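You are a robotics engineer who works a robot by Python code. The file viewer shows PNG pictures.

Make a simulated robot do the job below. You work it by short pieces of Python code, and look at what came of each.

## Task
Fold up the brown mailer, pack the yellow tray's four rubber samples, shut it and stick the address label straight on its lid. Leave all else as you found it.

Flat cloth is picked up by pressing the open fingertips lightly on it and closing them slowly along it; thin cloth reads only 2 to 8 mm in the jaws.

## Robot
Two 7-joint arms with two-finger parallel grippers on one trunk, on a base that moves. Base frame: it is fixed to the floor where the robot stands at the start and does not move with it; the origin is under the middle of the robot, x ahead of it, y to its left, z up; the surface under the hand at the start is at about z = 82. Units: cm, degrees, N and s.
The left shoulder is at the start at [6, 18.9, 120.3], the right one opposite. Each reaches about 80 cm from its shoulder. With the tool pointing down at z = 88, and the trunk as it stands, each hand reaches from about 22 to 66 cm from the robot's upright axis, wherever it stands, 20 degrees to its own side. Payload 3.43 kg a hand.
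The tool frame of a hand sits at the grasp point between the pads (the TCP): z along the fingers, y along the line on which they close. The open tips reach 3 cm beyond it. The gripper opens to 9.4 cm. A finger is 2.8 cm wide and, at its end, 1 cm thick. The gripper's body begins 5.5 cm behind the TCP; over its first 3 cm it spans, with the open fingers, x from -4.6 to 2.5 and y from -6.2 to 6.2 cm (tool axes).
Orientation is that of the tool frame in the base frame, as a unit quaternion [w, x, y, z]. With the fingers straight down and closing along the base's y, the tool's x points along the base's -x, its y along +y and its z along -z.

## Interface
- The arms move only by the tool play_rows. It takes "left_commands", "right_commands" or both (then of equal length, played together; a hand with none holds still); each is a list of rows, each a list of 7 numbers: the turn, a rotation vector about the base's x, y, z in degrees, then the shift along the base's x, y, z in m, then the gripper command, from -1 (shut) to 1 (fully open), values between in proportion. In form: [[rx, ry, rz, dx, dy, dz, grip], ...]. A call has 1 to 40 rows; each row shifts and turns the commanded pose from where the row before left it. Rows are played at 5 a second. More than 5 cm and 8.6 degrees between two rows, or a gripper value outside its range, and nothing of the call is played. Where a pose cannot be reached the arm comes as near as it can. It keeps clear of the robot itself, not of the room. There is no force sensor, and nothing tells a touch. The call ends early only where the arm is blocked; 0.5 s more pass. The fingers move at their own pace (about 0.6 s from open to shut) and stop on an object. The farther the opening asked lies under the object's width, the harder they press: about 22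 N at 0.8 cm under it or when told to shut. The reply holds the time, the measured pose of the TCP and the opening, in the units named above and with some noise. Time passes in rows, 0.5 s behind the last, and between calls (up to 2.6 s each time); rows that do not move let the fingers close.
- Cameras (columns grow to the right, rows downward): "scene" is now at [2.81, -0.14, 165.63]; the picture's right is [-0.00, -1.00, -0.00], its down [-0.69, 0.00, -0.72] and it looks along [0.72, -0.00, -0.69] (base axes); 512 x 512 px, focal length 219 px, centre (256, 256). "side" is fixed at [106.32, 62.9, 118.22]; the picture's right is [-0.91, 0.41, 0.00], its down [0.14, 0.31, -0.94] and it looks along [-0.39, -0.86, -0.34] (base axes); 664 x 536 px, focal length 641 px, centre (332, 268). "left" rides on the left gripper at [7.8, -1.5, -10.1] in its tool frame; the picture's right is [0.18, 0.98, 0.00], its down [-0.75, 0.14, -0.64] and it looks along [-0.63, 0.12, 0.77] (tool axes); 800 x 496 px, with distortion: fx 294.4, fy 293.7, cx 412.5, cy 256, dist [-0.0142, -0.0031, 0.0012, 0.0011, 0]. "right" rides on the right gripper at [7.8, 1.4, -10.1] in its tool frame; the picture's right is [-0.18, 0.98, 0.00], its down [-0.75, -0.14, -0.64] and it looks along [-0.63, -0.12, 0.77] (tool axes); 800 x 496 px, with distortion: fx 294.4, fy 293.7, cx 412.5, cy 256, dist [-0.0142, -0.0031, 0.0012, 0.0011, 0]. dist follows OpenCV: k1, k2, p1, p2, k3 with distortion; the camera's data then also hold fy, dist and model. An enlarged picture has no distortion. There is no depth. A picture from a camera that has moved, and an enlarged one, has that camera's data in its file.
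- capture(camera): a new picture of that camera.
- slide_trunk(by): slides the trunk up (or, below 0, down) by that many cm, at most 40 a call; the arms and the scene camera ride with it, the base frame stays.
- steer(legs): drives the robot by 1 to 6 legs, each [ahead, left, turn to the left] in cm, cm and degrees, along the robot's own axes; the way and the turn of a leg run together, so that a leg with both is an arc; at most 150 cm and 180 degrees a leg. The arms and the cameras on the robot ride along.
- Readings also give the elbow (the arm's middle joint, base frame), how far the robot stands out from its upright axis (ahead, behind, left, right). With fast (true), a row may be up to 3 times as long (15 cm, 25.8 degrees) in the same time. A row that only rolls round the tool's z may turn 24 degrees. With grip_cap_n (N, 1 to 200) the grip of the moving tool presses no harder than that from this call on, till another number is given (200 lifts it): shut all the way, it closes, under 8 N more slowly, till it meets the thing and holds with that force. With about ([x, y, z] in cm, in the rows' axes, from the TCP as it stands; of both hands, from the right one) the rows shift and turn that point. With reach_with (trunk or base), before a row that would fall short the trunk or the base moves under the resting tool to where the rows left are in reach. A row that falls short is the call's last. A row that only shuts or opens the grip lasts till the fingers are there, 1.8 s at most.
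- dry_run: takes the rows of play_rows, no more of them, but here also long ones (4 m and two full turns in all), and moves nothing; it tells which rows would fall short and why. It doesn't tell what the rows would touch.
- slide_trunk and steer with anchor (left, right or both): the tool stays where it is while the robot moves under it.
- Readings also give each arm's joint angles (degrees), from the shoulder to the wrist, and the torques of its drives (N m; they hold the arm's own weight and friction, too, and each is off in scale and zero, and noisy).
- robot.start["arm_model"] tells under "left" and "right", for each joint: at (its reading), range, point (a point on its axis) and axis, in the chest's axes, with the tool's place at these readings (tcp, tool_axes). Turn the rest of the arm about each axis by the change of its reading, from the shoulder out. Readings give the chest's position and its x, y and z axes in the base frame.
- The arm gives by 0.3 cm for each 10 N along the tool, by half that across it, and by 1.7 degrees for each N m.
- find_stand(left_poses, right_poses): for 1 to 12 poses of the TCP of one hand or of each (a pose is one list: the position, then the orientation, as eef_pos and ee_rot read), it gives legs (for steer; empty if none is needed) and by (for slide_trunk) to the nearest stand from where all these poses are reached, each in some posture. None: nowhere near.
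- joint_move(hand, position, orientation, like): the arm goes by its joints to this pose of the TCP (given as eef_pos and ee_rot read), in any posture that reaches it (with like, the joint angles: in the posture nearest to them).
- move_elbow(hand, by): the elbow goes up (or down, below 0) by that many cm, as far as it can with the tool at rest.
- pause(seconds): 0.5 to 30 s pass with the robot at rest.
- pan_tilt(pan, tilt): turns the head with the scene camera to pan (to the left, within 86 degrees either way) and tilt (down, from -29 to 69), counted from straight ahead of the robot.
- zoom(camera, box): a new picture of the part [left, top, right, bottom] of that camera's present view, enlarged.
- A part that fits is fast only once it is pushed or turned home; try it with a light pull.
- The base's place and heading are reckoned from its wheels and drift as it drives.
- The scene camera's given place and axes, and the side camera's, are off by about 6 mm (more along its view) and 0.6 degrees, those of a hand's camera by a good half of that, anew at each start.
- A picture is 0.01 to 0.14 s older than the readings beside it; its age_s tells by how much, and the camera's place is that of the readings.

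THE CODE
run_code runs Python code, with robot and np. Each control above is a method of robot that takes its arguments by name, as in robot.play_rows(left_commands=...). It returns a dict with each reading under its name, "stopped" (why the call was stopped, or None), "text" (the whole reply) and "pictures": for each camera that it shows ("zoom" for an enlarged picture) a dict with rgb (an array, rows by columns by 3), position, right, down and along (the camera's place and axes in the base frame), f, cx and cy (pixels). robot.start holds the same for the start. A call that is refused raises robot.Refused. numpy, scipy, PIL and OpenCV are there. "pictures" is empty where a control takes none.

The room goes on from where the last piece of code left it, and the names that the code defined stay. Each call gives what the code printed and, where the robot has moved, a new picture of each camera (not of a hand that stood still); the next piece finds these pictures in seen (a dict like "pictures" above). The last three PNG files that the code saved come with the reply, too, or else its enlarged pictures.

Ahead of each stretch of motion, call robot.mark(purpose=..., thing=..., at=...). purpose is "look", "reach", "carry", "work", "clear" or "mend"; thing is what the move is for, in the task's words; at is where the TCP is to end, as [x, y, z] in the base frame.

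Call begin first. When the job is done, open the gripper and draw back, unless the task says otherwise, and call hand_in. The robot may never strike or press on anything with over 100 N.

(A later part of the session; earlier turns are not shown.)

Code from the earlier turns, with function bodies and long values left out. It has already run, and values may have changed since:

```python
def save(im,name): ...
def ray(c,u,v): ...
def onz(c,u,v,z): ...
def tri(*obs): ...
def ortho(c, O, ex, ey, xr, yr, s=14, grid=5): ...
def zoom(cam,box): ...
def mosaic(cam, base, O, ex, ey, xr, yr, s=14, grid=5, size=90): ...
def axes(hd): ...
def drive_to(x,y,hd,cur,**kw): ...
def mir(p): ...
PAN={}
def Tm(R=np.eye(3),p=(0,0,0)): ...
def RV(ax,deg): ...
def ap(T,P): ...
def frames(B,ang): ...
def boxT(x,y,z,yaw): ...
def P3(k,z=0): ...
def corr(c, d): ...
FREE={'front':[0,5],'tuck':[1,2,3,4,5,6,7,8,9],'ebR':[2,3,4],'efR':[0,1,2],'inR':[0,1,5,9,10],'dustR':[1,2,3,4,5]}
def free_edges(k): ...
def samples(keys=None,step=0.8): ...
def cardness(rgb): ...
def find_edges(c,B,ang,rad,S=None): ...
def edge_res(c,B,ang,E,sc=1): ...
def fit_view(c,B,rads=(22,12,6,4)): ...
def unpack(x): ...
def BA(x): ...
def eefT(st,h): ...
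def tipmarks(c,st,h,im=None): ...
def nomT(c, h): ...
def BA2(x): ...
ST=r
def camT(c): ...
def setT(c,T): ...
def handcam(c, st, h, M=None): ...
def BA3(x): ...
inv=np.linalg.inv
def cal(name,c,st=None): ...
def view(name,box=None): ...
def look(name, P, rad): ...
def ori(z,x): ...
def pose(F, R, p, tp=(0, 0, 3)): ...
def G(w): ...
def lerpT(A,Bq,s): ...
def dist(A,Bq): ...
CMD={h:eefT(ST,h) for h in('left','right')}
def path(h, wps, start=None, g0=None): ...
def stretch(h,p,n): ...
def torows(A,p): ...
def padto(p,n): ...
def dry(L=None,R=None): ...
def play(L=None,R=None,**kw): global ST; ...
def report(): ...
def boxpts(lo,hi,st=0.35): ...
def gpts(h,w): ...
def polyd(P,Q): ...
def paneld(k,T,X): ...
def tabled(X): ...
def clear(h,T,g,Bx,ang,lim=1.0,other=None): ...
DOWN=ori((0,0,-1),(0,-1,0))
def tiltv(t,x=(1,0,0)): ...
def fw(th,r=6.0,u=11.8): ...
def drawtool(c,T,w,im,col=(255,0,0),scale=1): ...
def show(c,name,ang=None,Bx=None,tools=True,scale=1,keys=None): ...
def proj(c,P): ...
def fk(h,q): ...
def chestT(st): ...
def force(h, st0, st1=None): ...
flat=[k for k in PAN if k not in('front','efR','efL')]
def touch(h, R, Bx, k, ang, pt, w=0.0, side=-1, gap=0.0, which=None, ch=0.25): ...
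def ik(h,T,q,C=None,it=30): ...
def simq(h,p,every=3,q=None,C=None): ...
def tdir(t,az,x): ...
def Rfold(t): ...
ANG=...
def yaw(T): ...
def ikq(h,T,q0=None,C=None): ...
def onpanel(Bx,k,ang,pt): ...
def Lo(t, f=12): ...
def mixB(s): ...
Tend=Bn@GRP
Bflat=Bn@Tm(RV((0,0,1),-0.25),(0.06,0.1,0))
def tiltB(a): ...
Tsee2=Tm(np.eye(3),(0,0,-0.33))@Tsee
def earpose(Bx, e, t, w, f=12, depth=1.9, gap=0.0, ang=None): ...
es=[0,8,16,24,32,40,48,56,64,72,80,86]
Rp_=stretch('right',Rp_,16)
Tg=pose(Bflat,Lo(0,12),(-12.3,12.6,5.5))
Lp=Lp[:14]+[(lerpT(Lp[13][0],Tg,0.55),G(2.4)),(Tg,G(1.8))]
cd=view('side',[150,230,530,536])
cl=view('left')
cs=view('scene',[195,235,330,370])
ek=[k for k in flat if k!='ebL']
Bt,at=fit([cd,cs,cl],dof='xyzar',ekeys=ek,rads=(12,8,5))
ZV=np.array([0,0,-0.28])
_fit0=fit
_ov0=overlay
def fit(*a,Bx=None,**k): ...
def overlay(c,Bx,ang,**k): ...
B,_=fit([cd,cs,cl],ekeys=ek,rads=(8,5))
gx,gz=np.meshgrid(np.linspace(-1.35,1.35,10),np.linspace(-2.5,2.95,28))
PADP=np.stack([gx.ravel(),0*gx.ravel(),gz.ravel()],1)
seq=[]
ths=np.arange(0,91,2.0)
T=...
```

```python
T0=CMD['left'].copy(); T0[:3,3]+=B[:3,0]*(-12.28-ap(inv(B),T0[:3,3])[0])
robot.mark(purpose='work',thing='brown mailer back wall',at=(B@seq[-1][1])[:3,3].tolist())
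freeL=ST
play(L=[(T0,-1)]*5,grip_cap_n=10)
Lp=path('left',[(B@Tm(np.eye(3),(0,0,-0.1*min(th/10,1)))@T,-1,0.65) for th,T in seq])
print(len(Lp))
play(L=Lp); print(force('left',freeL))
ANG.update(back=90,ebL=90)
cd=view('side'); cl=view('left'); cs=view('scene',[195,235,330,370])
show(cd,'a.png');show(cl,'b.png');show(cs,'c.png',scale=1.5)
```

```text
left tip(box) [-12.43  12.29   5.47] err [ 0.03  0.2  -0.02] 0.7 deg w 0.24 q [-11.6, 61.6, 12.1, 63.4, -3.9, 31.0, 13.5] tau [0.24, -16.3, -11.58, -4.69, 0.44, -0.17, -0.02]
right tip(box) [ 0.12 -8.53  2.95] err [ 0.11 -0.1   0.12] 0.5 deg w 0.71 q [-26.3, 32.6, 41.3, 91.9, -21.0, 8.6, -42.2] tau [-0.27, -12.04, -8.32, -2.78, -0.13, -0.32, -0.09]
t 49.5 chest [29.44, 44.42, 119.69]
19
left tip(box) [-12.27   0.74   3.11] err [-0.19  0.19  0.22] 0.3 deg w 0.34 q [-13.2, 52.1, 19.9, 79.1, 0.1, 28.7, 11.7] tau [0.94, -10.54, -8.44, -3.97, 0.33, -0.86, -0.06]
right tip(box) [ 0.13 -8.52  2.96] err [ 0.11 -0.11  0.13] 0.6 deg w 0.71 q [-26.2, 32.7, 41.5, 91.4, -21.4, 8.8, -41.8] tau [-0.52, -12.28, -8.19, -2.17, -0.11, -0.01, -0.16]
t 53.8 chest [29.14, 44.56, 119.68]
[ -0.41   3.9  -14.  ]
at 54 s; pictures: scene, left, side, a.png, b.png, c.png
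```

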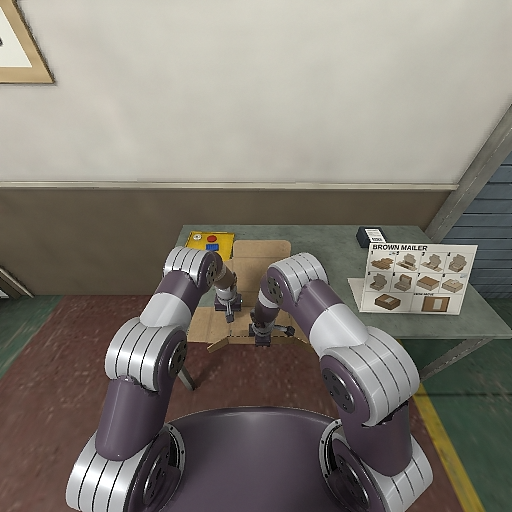

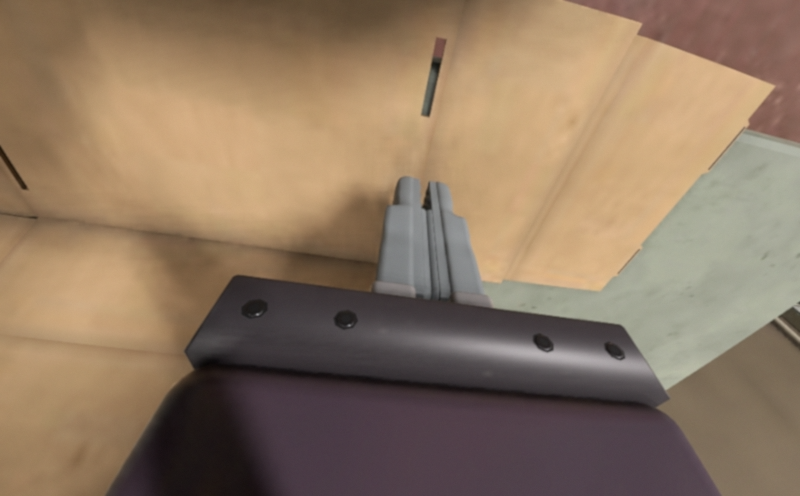

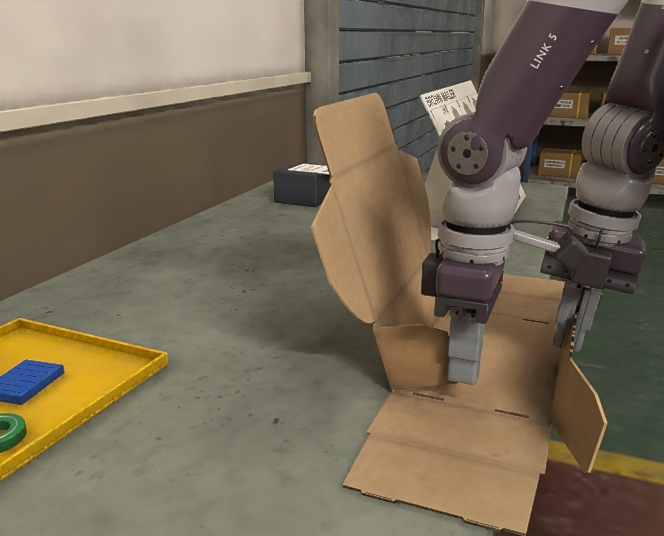

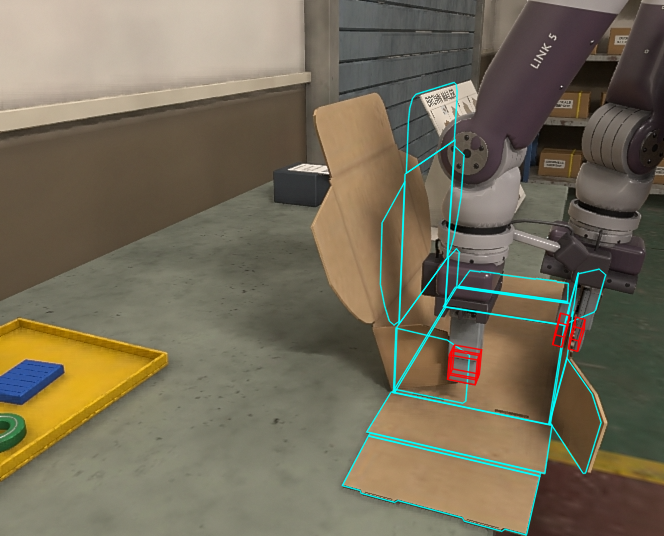

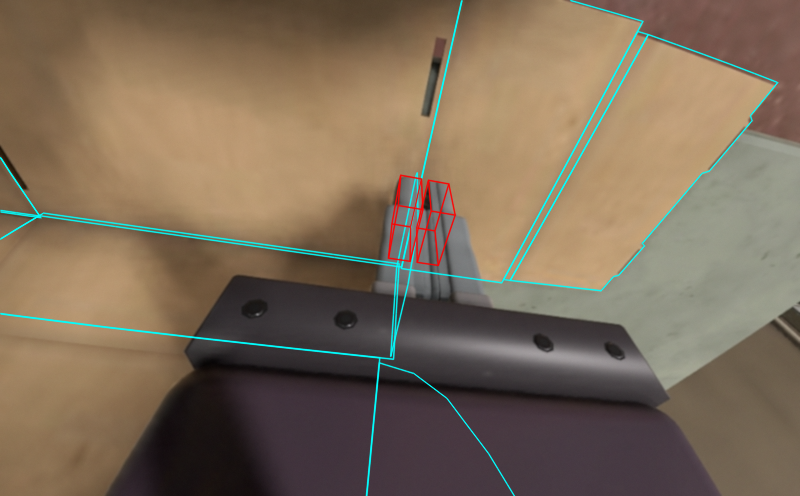

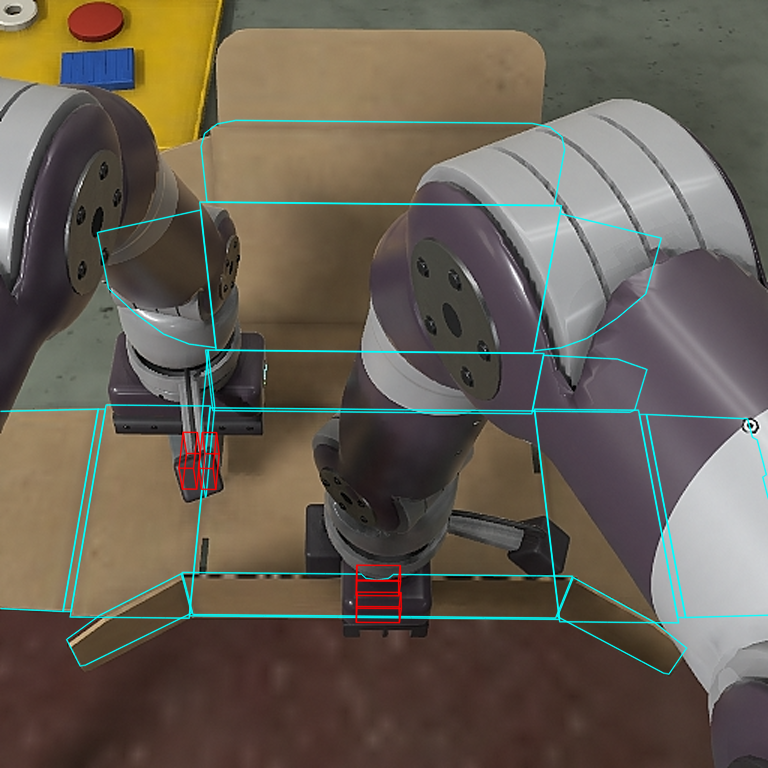

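```python
c1=view('side',[350,290,510,419])
show(c1,'a.png',{**ANG,'back':72,'lid':-1}); save(c1['rgb'],'b.png')
Bt,at=fit([cd,cs],['back','lid'],dof='',ang={**ANG,'back':70},ekeys=['tuck','dustL'],rads=(25,12,6))
```

```text
fit  [] {'back': 72.0, 'lid': -1.0} [(1, 0.09), (10, 0.39)] pts
at 54 s; pictures: a.png, b.png
```

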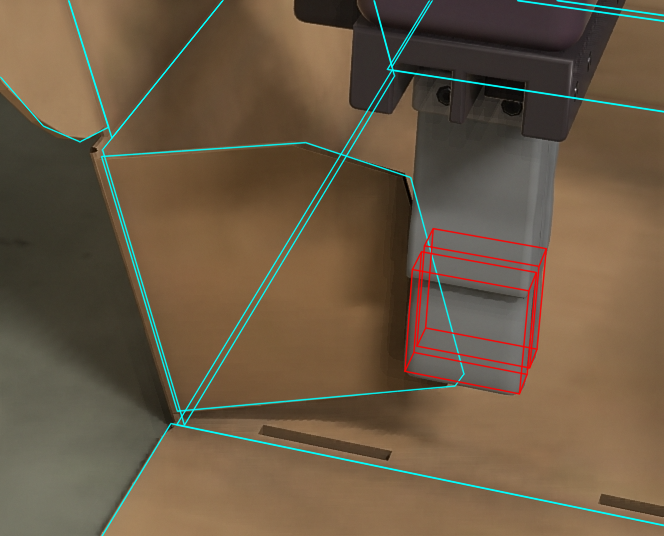

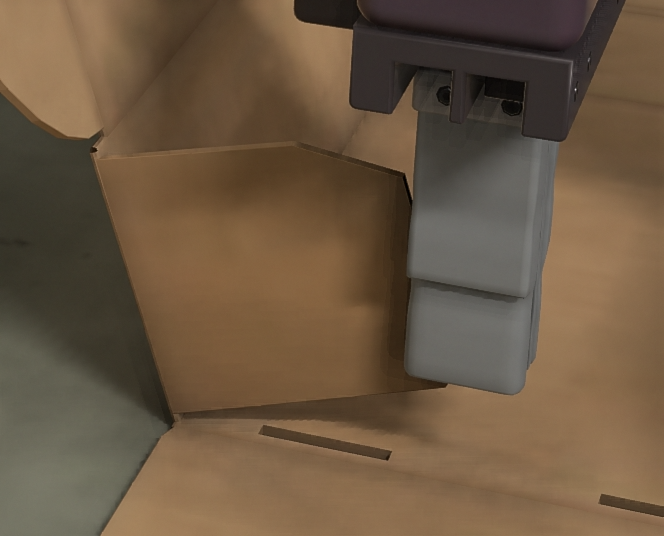

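```python
T0=CMD['left'].copy(); p0=ap(inv(B)@T0,[0,0,3]); print(p0)
Lp=[(T0,-1)]*2+path('left',[(pose(B,DOWN,(-12.3,p0[1]-0.45,1.8)),-1,0.5),(pose(B,DOWN,(-12.3,p0[1]-0.75,0.4)),-1,0.5),(pose(B,DOWN,(-12.3,p0[1]-0.75,-0.75)),-1,0.4)])
robot.mark(purpose='work',thing='brown mailer back wall',at=Lp[-1][0][:3,3].tolist())
play(L=Lp,grip_cap_n=200); print(force('left',freeL))
ANG.update(back=89,lid=0)
c1=view('side',[350,290,510,419]); cd=view('side'); cl=view('left'); cs=view('scene',[195,235,330,370])
show(c1,'a.png',tools=False);show(cd,'b.png');show(cl,'c.png')
```

```text
[-12.28   1.01   2.89]
left tip(box) [-12.27  -0.09   0.45] err [-0.29  0.32  1.2 ] 1.7 deg w 0.27 q [-13.2, 54.4, 22.0, 78.9, 0.6, 23.2, 11.4] tau [1.07, -3.16, -5.43, -3.84, 0.39, -2.07, -0.09]
right tip(box) [ 0.04 -8.34  3.04] err [ 0.29 -0.14  0.2 ] 1.5 deg w 0.77 q [-26.4, 32.2, 43.1, 89.6, -23.8, 9.2, -38.8] tau [-1.36, -12.45, -6.09, 0.02, -0.27, 1.15, -0.36]
t 56.2 chest [29.03, 44.8, 119.72]
[  0.74  10.17 -35.48]
at 56 s; pictures: scene, left, side, a.png, b.png, c.png
```

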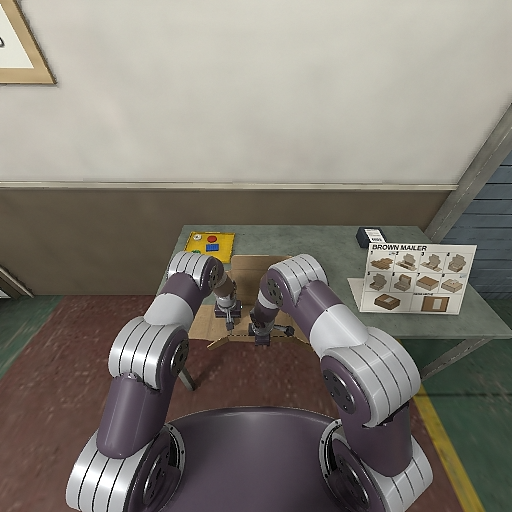

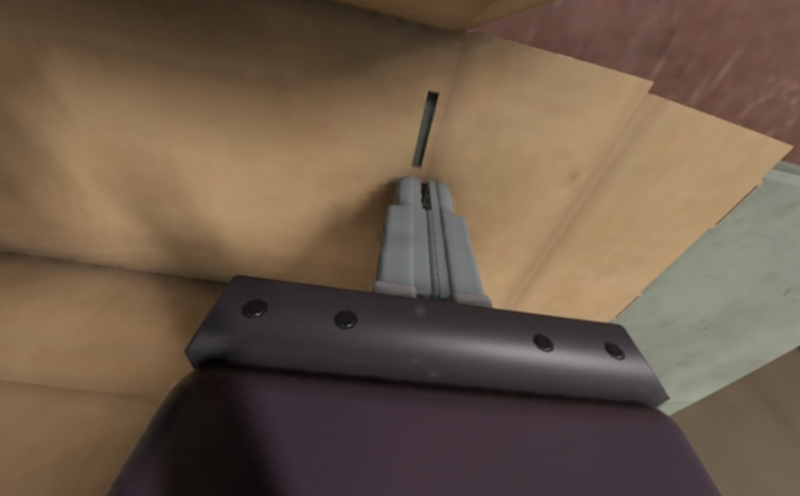

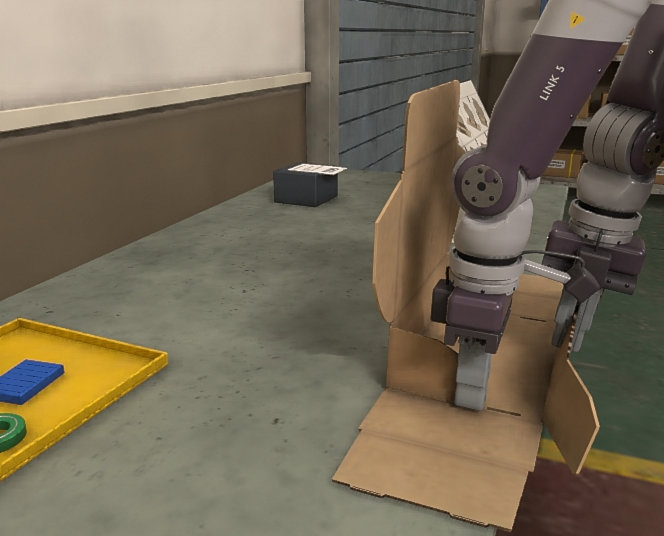

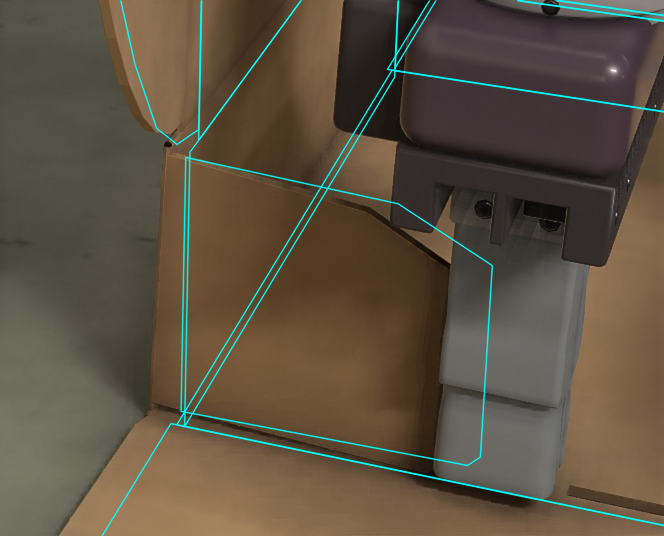

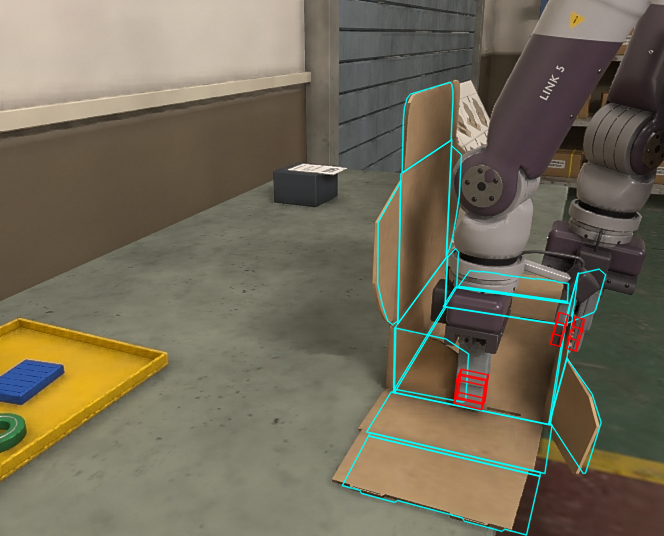

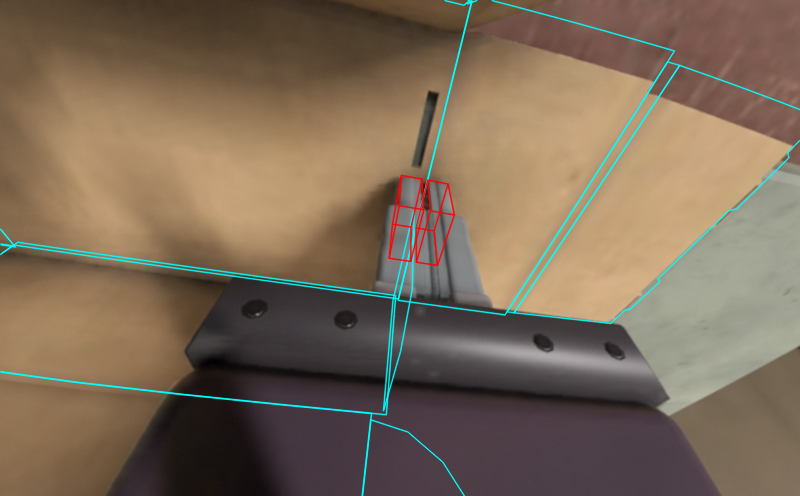

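```python
cd=view('side',[300,270,664,536])
ek2=['inL','inR','sideL','sideR']
FREE['sideR']=[0,2]
cr=view('right')
B,_=fit([cd,cs,cl],ekeys=ek2,rads=(25,12,6),pts=[])
ANG.update(back=91)
c2=view('left',[370,150,490,224])
show(c1,'a.png');show(cd,'b.png');save(c2['rgb'],'c.png')
print(ap(inv(B)@eefT(ST,'left'),[[-1.4,0,3],[1.4,0,3],[-1.4,0,-3]]))
```

```text
fit xyr [ 0.17  0.58 -1.42] {} [(24, 1.87), (7, 0.12), (24, 0.7)] pts 
[[-12.45   0.42   0.49]
 [-12.39  -2.38   0.41]
 [-12.5    0.25   6.49]]
at 56 s; pictures: a.png, b.png, c.png
```

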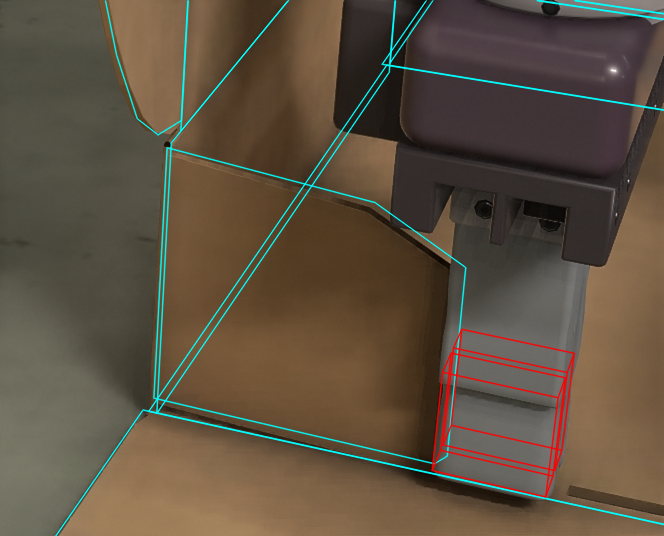

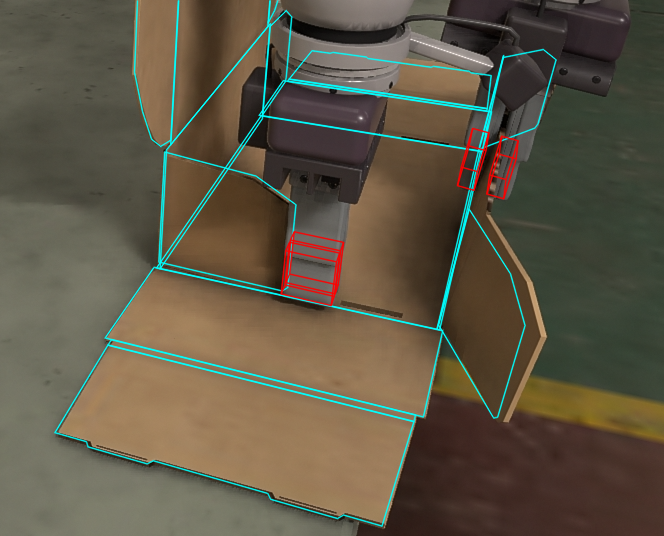

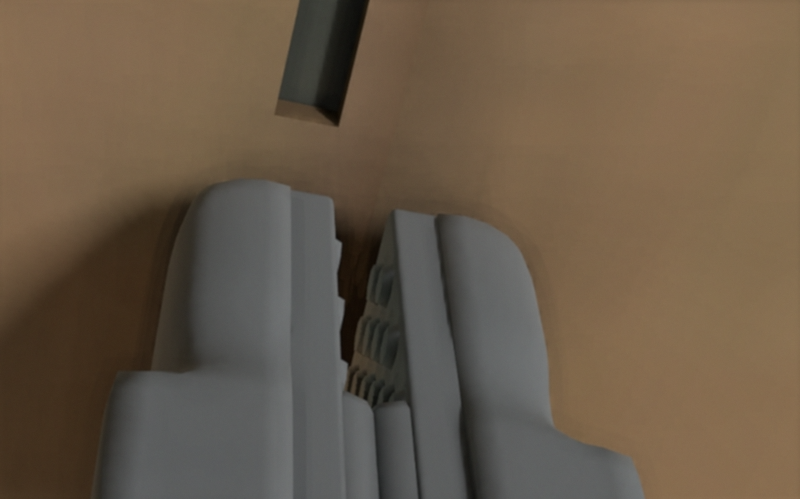

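```python
ANG.update(front=84,back=91,ebL=90,ebR=0)
def earR_grip(e,t,s=4.0,z=0.0,back=0.0,Bx=None):
    Bx=B if Bx is None else Bx
    e_=np.radians(e); d=np.array([np.cos(e_),-np.sin(e_),0]); t_=np.radians(t)
    R=ori(-d*np.sin(t_)+[0,0,-np.cos(t_)],d)
    p=np.array([12.28,8.16,0])+d*s+[0,0,z+1.2*np.sin(t_)]-R[:,2]*back
    return pose(Bx,R,p)
for e,t,s in((0,22,4.5),(12,22,4.5),(20,22,4.3),(25,18,4.5),(30,12,5),(40,5,5.3)):
    T=earR_grip(e,t,s); print(e,t,s,*ikq('right',T,ST['right_joint angles']),[c for c in clear('right',T,G(0.7),B,{**ANG,'ebR':e},lim=1.5) if not c.startswith('f')])
```

```text
0 22 4.5 [  12.   71.   18.   48.   29.   50. -120.] 0.0 ['body/dustR 0.05', 'wrist/dustR 0.08']
12 22 4.5 [  12.   62.   27.   54.   34.   42. -115.] 0.0 ['body/dustR -0.04', 'wrist/dustR 0.32']
20 22 4.3 [  12.   57.   33.   56.   39.   36. -111.] 0.0 ['body/dustR -0.11', 'wrist/dustR 0.56']
25 18 4.5 [  10.   56.   30.   61.   35.   31. -102.] 0.0 ['body/dustR -0.12', 'wrist/dustR 0.23']
30 12 5 [  7.  58.  24.  68.  24.  27. -86.] 0.0 ['body/dustR -0.14', 'wrist/dustR -0.07']
40 5 5.3 [  4.  59.  22.  70.   9.  27. -59.] 0.0 ['body/dustR -0.13', 'wrist/dustR -0.15']
at 56 s; pictures: none, as the robot has not moved
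```

```python
for e,t,s in((5,28,5),(12,30,5),(12,26,5.3),(18,30,5)):
    T=earR_grip(e,t,s); print(e,t,s,*ikq('right',T,ST['right_joint angles']),[c for c in clear('right',T,G(0.7),B,{**ANG,'ebR':e},lim=1.5) if not c.startswith('f')],clear('right',earR_grip(e,t,s,z=.5),G(5),B,ANG,lim=1.0))
e_,t_,s_=12,29,5.0
Tg=earR_grip(e_,t_,s_,z=0.5); T0=CMD['right']
def sh(T,d,F=None): return Tm(np.eye(3),(B if F is None else F)[:3,:3]@np.array(d,float))@T
w=[(T0,G(3),0.5),(sh(T0,(0,-0.4,4)),G(3),2.2),(pose(B,tiltv(5),(2,-9,10.5)),G(3),2.5),(pose(B,tdir(18,-62,(1,-0.1,0)),(19,-3,11.5)),G(4.5),3.5),(earR_grip(e_,t_,s_+4.0,z=8.2,Bx=sh(B,(0,1.2,0))),G(5),3),(earR_grip(e_,t_,s_+3.6,z=4.5,Bx=sh(B,(0,1.0,0))),G(5),2.2),(sh(Tg,(0,0.6,0)),G(5),1.5)]
Rp_=path('right',w)
for i,a in enumerate(Rp_): print(i,ap(inv(B)@a[0],[0,0,3]),clear('right',*a,B,ANG,lim=1.0,other=(CMD['left'],-1)))
simq('right',Rp_); dry(R=Rp_)
```

```text
5 28 5 [  15.   68.   26.   44.   36.   52. -123.] 0.0 ['body/dustR 1.05'] ['f+/table 0.71', 'f+/sideR 0.41', 'f-/table 0.71', 'body/dustR 0.81']
12 30 5 [  16.   62.   35.   45.   42.   48. -123.] 0.0 ['body/dustR 1.44'] ['f+/table 0.70', 'f+/sideR 0.40', 'f-/table 0.70', 'f-/ebR 0.78']
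12 26 5.3 [  15.   62.   32.   49.   38.   45. -120.] 0.0 ['body/dustR 0.96'] ['f+/table 0.71', 'f+/sideR 0.41', 'f-/table 0.71', 'f-/ebR 0.78', 'body/dustR 0.72']
18 30 5 [  16.   56.   42.   46.   46.   44. -122.] 0.0 [] ['f+/table 0.70', 'f+/sideR 0.40', 'f-/table 0.70', 'f-/ebR -0.00', 'f-/sideR 0.50']
0 [ 0.19 -9.26  2.83] ['f-/front -0.15', 'hands 4.3']
1 [ 0.19 -9.26  2.83] ['f-/front 0.45', 'hands 4.3']
2 [ 0.19 -9.48  4.99] ['f-/front 0.50', 'hands 4.3']
3 [ 0.35 -9.6   7.16] ['f-/front 0.63', 'hands 4.5']
4 [ 1.44 -9.21  9.36] []
5 [ 3.51 -8.47 10.58] []
6 [ 6.66 -7.36 10.75] []
7 [ 9.81 -6.25 10.93] []
8 [12.96 -5.14 11.12] []
9 [16.11 -4.02 11.31] []
10 [19.05 -2.76 11.44] []
11 [19.59 -0.01 10.71] []
12 [20.14  2.74  9.99] []
13 [20.69  5.5   9.28] []
14 [21.02  7.47  8.17] []
15 [20.79  7.4   5.99] []
16 [20.12  7.43  4.43] []
17 [19.14  7.53  3.32] []
18 [18.15  7.62  2.2 ] []
19 [17.17  7.72  1.08] ['f+/table 0.70', 'f+/sideR 0.40', 'f-/table 0.70', 'body/dustR 0.93']
0 [-26.  35.  39.  92. -19.   9. -45.] 
3 [-26.  29.  35.  99. -13.  12. -51.] 
6 [-12.  24.  31. 104.  12.  14. -86.] 
9 [  10.   20.   42.   92.   37.   24. -127.] 
12 [  18.   39.   34.   72.   37.   42. -127.] 
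15 [  20.   58.   25.   55.   38.   52. -122.] 
18 [  17.   63.   26.   52.   41.   48. -123.] 
19 [  16.   65.   26.   51.   41.   47. -122.] 
right 20 rows: every row is in reach
at 56 s; pictures: scene, side
```

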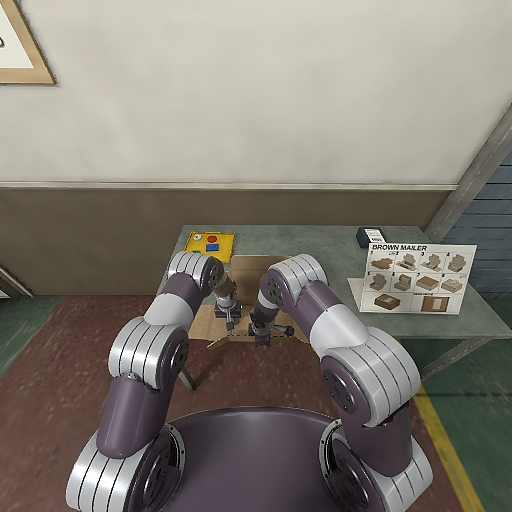

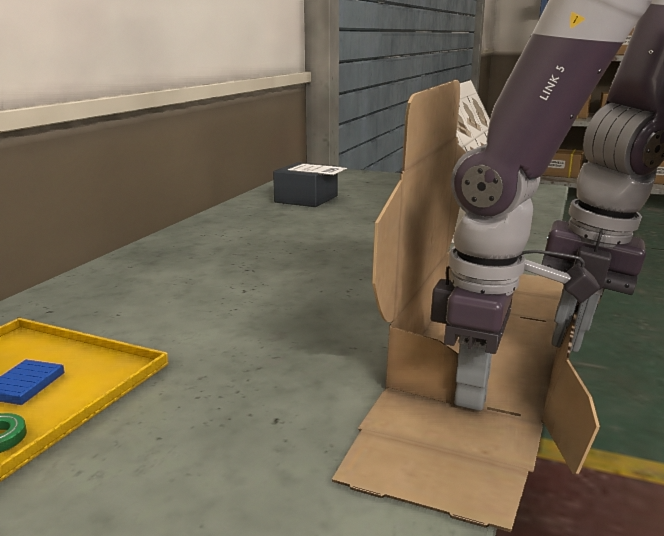

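```python
robot.mark(purpose='reach',thing='brown mailer back right ear',at=Rp_[-1][0][:3,3].tolist())
play(R=[Rp_[0]]+Rp_[1:13]); print(force('left',freeL))
cd=view('side',[300,270,664,536]); cl=view('left'); cs=view('scene',[195,235,330,370]); cr=view('right')
B,_=fit([cd,cs,cl,cr],ekeys=ek2,rads=(14,8,5))
show(cr,'a.png');show(cd,'b.png');show(cs,'c.png',scale=1.5)
```

```text
left tip(box) [-12.34  -0.91   0.49] err [-0.33  0.19  1.24] 1.5 deg w 0.26 q [-13.4, 54.7, 21.8, 78.5, -0.4, 23.6, 12.5] tau [0.1, -3.5, -4.57, -2.53, 0.5, -1.42, -0.12]
right tip(box) [20.1   2.84 10.14] err [ 0.08 -0.05  0.14] 0.3 deg w 4.78 q [18.3, 37.7, 34.7, 71.8, 37.5, 41.7, -126.8] tau [-0.1, -14.82, -9.26, -4.75, 0.3, 0.11, 0.03]
t 60.2 chest [29.03, 44.72, 119.64]
[  1.84   6.69 -32.59]
fit xyr [-0.29  0.16  0.18] {} [(31, 0.71), (8, 0.47), (25, 0.36), (18, 0.44)] pts
at 60 s; pictures: scene, right, side, a.png, b.png, c.png
```

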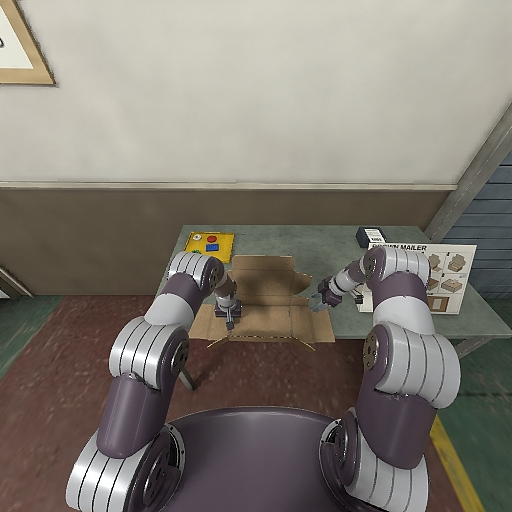

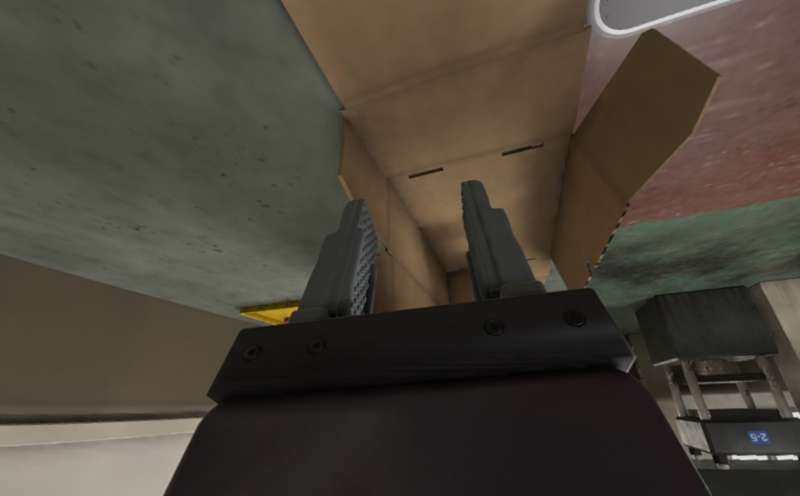

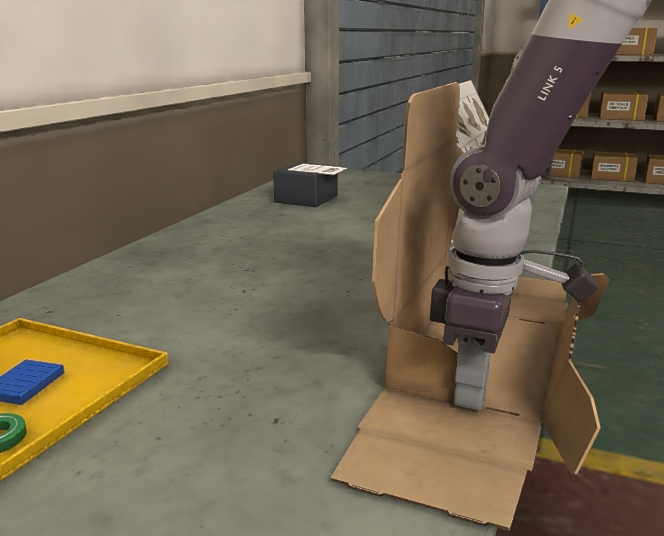

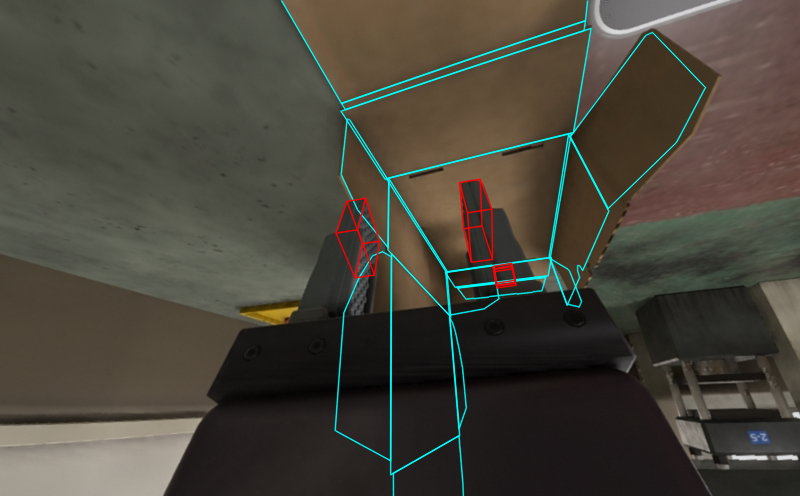

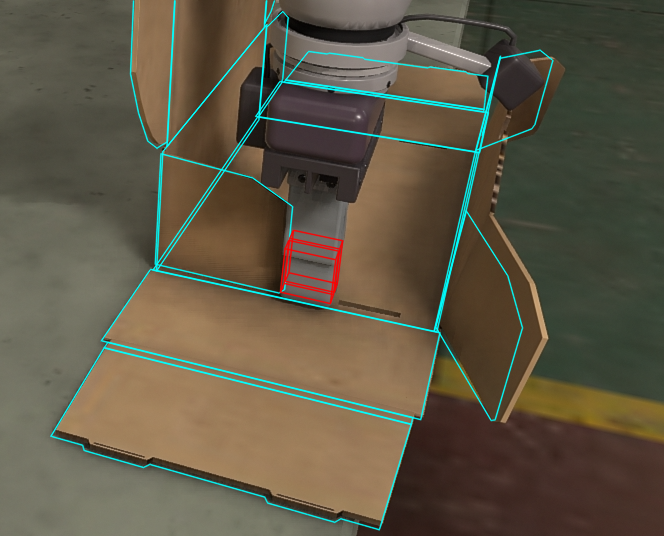

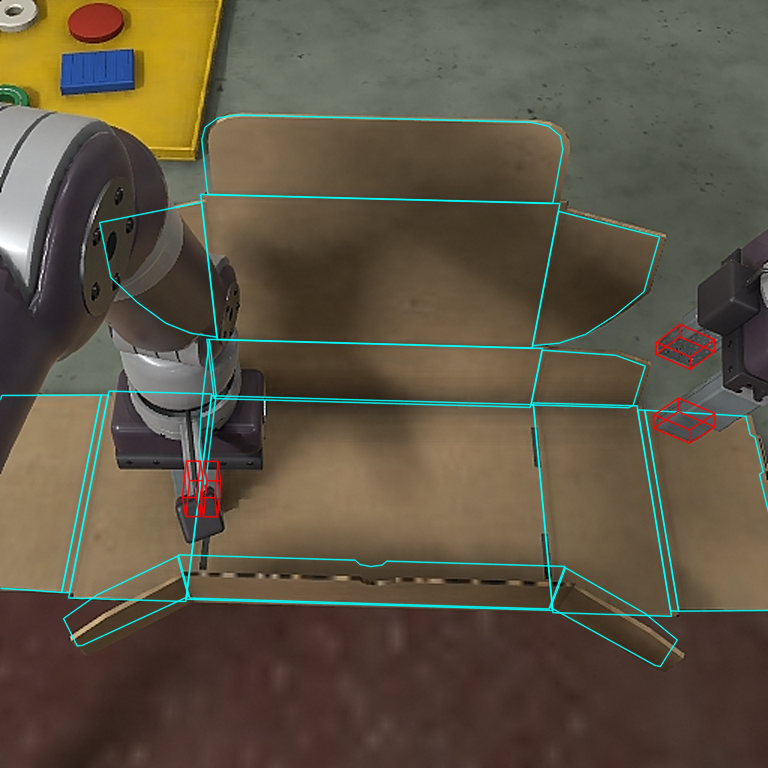

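```python
ANG.update(front=76,back=91)
Tg=earR_grip(e_,t_,s_,z=0.0)
w=[(earR_grip(e_,t_,s_+4.0,z=8.2,Bx=sh(B,(0,1.2,0))),G(5),2.4),(earR_grip(e_,t_,s_+3.6,z=4.5,Bx=sh(B,(0,1.0,0))),G(5),2.2),(sh(Tg,(0,0.6,0.7)),G(4.2),1.5),(sh(Tg,(0,0.1,0.3)),G(1.8),0.25),(sh(Tg,(0,0,-0.15)),G(1.3),0.3)]
Rp_=path('right',w); Rp_+=[(Rp_[-1][0],-1)]*3
dry(R=Rp_)
robot.mark(purpose='reach',thing='brown mailer back right ear',at=Rp_[-1][0][:3,3].tolist())
play(R=Rp_)
ANG.update(ebR=e_)
cs=view('scene',[235,265,335,365]); cr=view('right')
show(cr,'a.png');show(cs,'c.png',scale=1.5)
```

```text
right 15 rows: every row is in reach
left tip(box) [-12.01  -1.01   0.46] err [-0.34  0.15  1.21] 1.5 deg w 0.26 q [-13.4, 55.0, 21.7, 78.2, -0.4, 23.9, 12.4] tau [0.79, -3.57, -4.71, -1.84, 0.45, -1.03, -0.08]
right tip(box) [17.16  7.21  0.65] err [ 0.05 -0.05  0.21] 0.8 deg w 0.69 q [15.4, 63.0, 28.6, 51.5, 42.7, 45.8, -124.3] tau [-0.02, -15.23, -8.18, -4.16, 0.4, -0.15, 0.51]
t 63.8 chest [29.0, 44.76, 119.64]
at 64 s; pictures: scene, right, side, a.png, c.png
```

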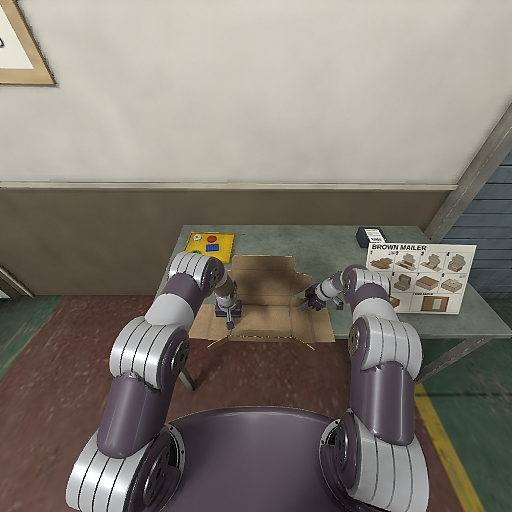

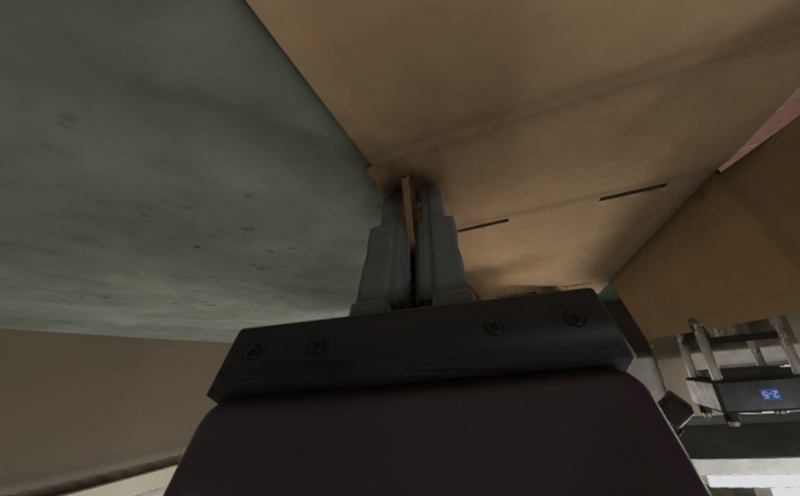

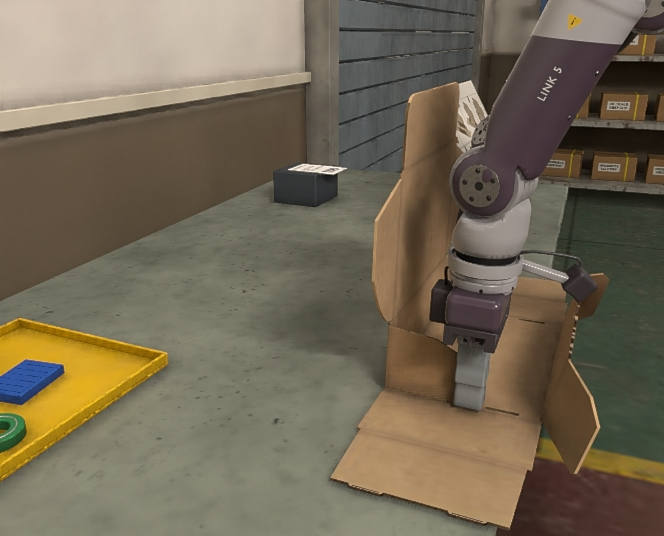

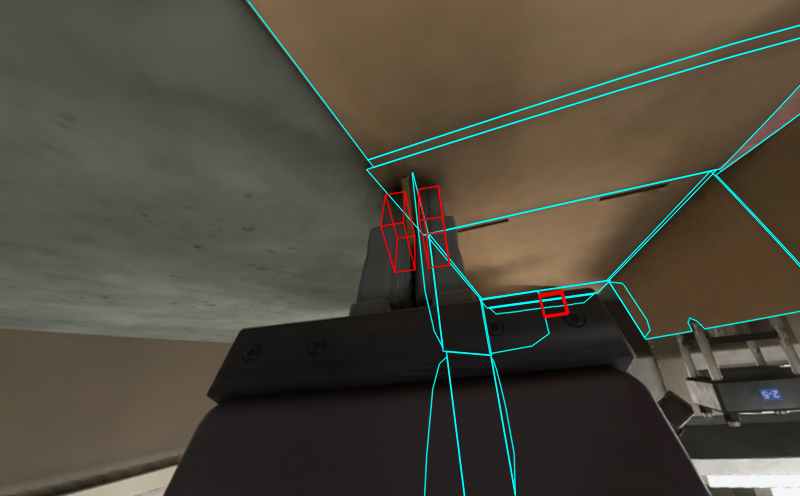

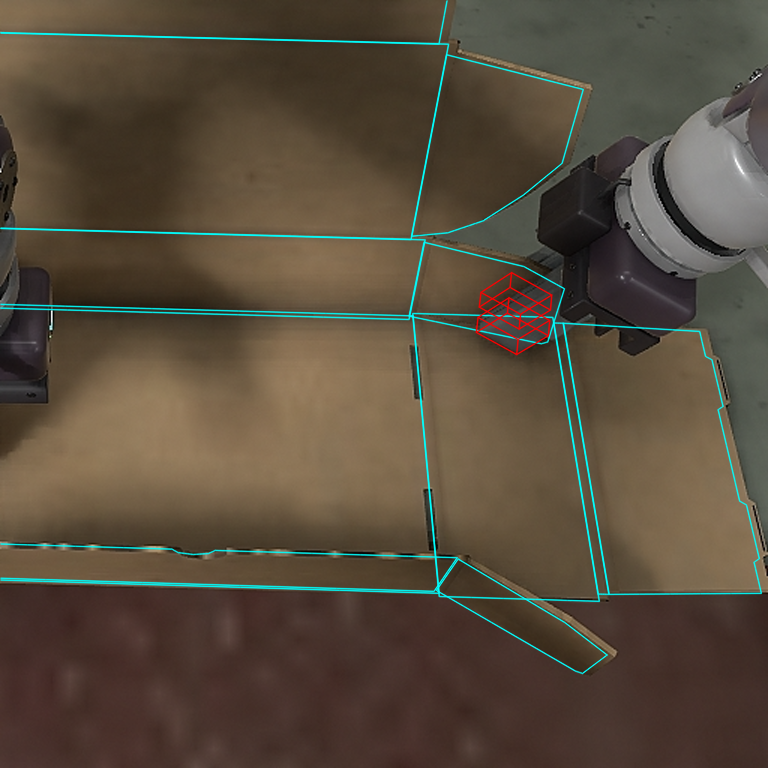

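```python
Rhold0=CMD['right'].copy()
def aboutback(T,deg,dz=0):
    R=RV((1,0,0),deg); p=np.array([0,8.16,-0.15]); return B@Tm(np.eye(3),(0,0,dz))@Tm(R,p-R@p)@inv(B)@T
Rhold=aboutback(Rhold0,-4.5,-0.7)
ANG.update(back=86.5)
T0=CMD['left']; p0=ap(inv(B)@T0,[0,0,3]); print(p0)
wA=[(pose(B,DOWN,(-12.3,p0[1]+0.1,0.7)),-1,0.5),(pose(B,DOWN,(-12.3,p0[1]+0.6,0.9)),G(1.3),0.2),(pose(B,DOWN,(-12.3,2.2,1.3)),G(1.5),1.0)]
def bear(e):
    w=np.interp(e,[90,135],[1.5,8.6]); f=np.interp(e,[92,140],[0,22])
    return touch('left',tiltv(f,(0,-1,0)),B,'ebL',{**ANG,'ebL':e},(-12.28-6.1,8.16+np.interp(e,[90,140],[1.6,2.4])),w=w,which=1),G(w)
wB=[(*bear(e),1.2) for e in list(range(100,171,10))+[173]]
for e,(T,g,_) in zip(list(range(100,171,10))+[173],wB): print(e,ap(inv(B)@T,[0,0,3]),clear('left',T,g,B,{**ANG,'ebL':e},lim=1.0,other=(Rhold,-1)))
Lp=path('left',wA+wB); simq('left',Lp); dry(L=Lp)
```

```text
[-12.17  -0.75  -0.75]
100 [-10.1    1.21   1.67] ['f+/ebL 0.20']
110 [-8.24  1.32  1.72] ['f+/ebL 0.15']
120 [-6.45  1.74  1.77] ['f+/ebL 0.09']
130 [-4.75  2.34  1.81] ['f+/ebL 0.04']
140 [-3.54  3.09  1.85] ['f+/ebL -0.01']
150 [-2.85  3.91  1.8 ] ['f+/ebL -0.04']
160 [-2.27  4.83  1.74] ['f+/ebL -0.06']
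170 [-1.82  5.84  1.68] ['f+/ebL -0.08']
173 [-1.71  6.16  1.66] ['f+/back 0.69', 'f+/ebL -0.08', 'f-/back 0.69']
0 [-13.  58.  21.  76.   0.  26.  11.] 
3 [-13.  56.  20.  76.   0.  28.  10.] 
6 [-13.  58.  18.  73.   0.  31.  10.] 
9 [-15.  56.  19.  75.  -1.  27.  14.] 
12 [-21.  53.  24.  78. -14.  15.  31.] 
15 [-26.  44.  45.  64. -48.  11.  70.] 
18 [-27.  54.  31.  64. -38.  14.  60.] 
left 19 rows: every row is in reach
at 64 s; pictures: scene, side
```

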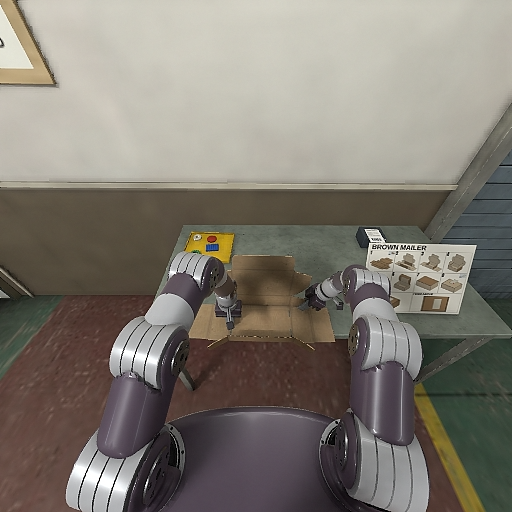

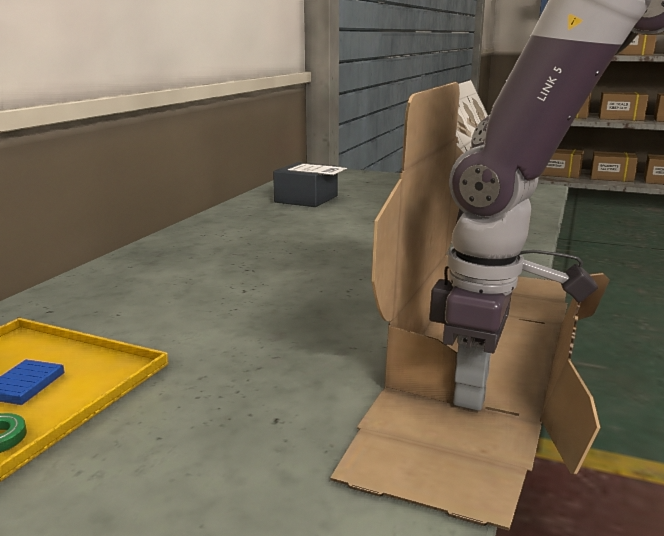

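```python
Lp=path('left',wA); Rp_=path('right',[(Rhold,-1,0.25,1.2)])
freeR=ST
robot.mark(purpose='work',thing='brown mailer back left ear',at=Lp[-1][0][:3,3].tolist())
play(L=Lp,R=Rp_); print(force('right',freeR))
cd=view('side',[300,270,664,536]); cl=view('left'); cs=view('scene',[195,235,330,370]); cr=view('right')
B,_=fit([cd,cs,cl,cr],ekeys=ek2,rads=(14,8,5))
show(cl,'a.png');show(cd,'b.png')
```

```text
left tip(box) [-12.36   2.03   1.18] err [-0.08  0.16 -0.12] 0.3 deg w 1.44 q [-12.5, 59.0, 17.6, 71.5, -0.2, 31.7, 10.1] tau [1.22, -15.25, -10.64, -3.31, 0.39, 0.1, -0.09]
right tip(box) [17.25  7.69  0.68] err [ 0.25 -0.45  0.85] 0.9 deg w 0.69 q [15.4, 68.2, 23.2, 47.7, 37.5, 52.2, -116.4] tau [0.26, -7.52, -2.95, -0.84, -0.81, -1.6, 0.27]
t 66.7 chest [29.25, 44.59, 119.67]
[  0.72   1.02 -16.96]
fit xyr [-0.85  0.45 -0.21] {} [(24, 0.72), (10, 1.03), (15, 0.54), (18, 4.46)] pts
at 67 s; pictures: scene, right, left, side, a.png, b.png
```

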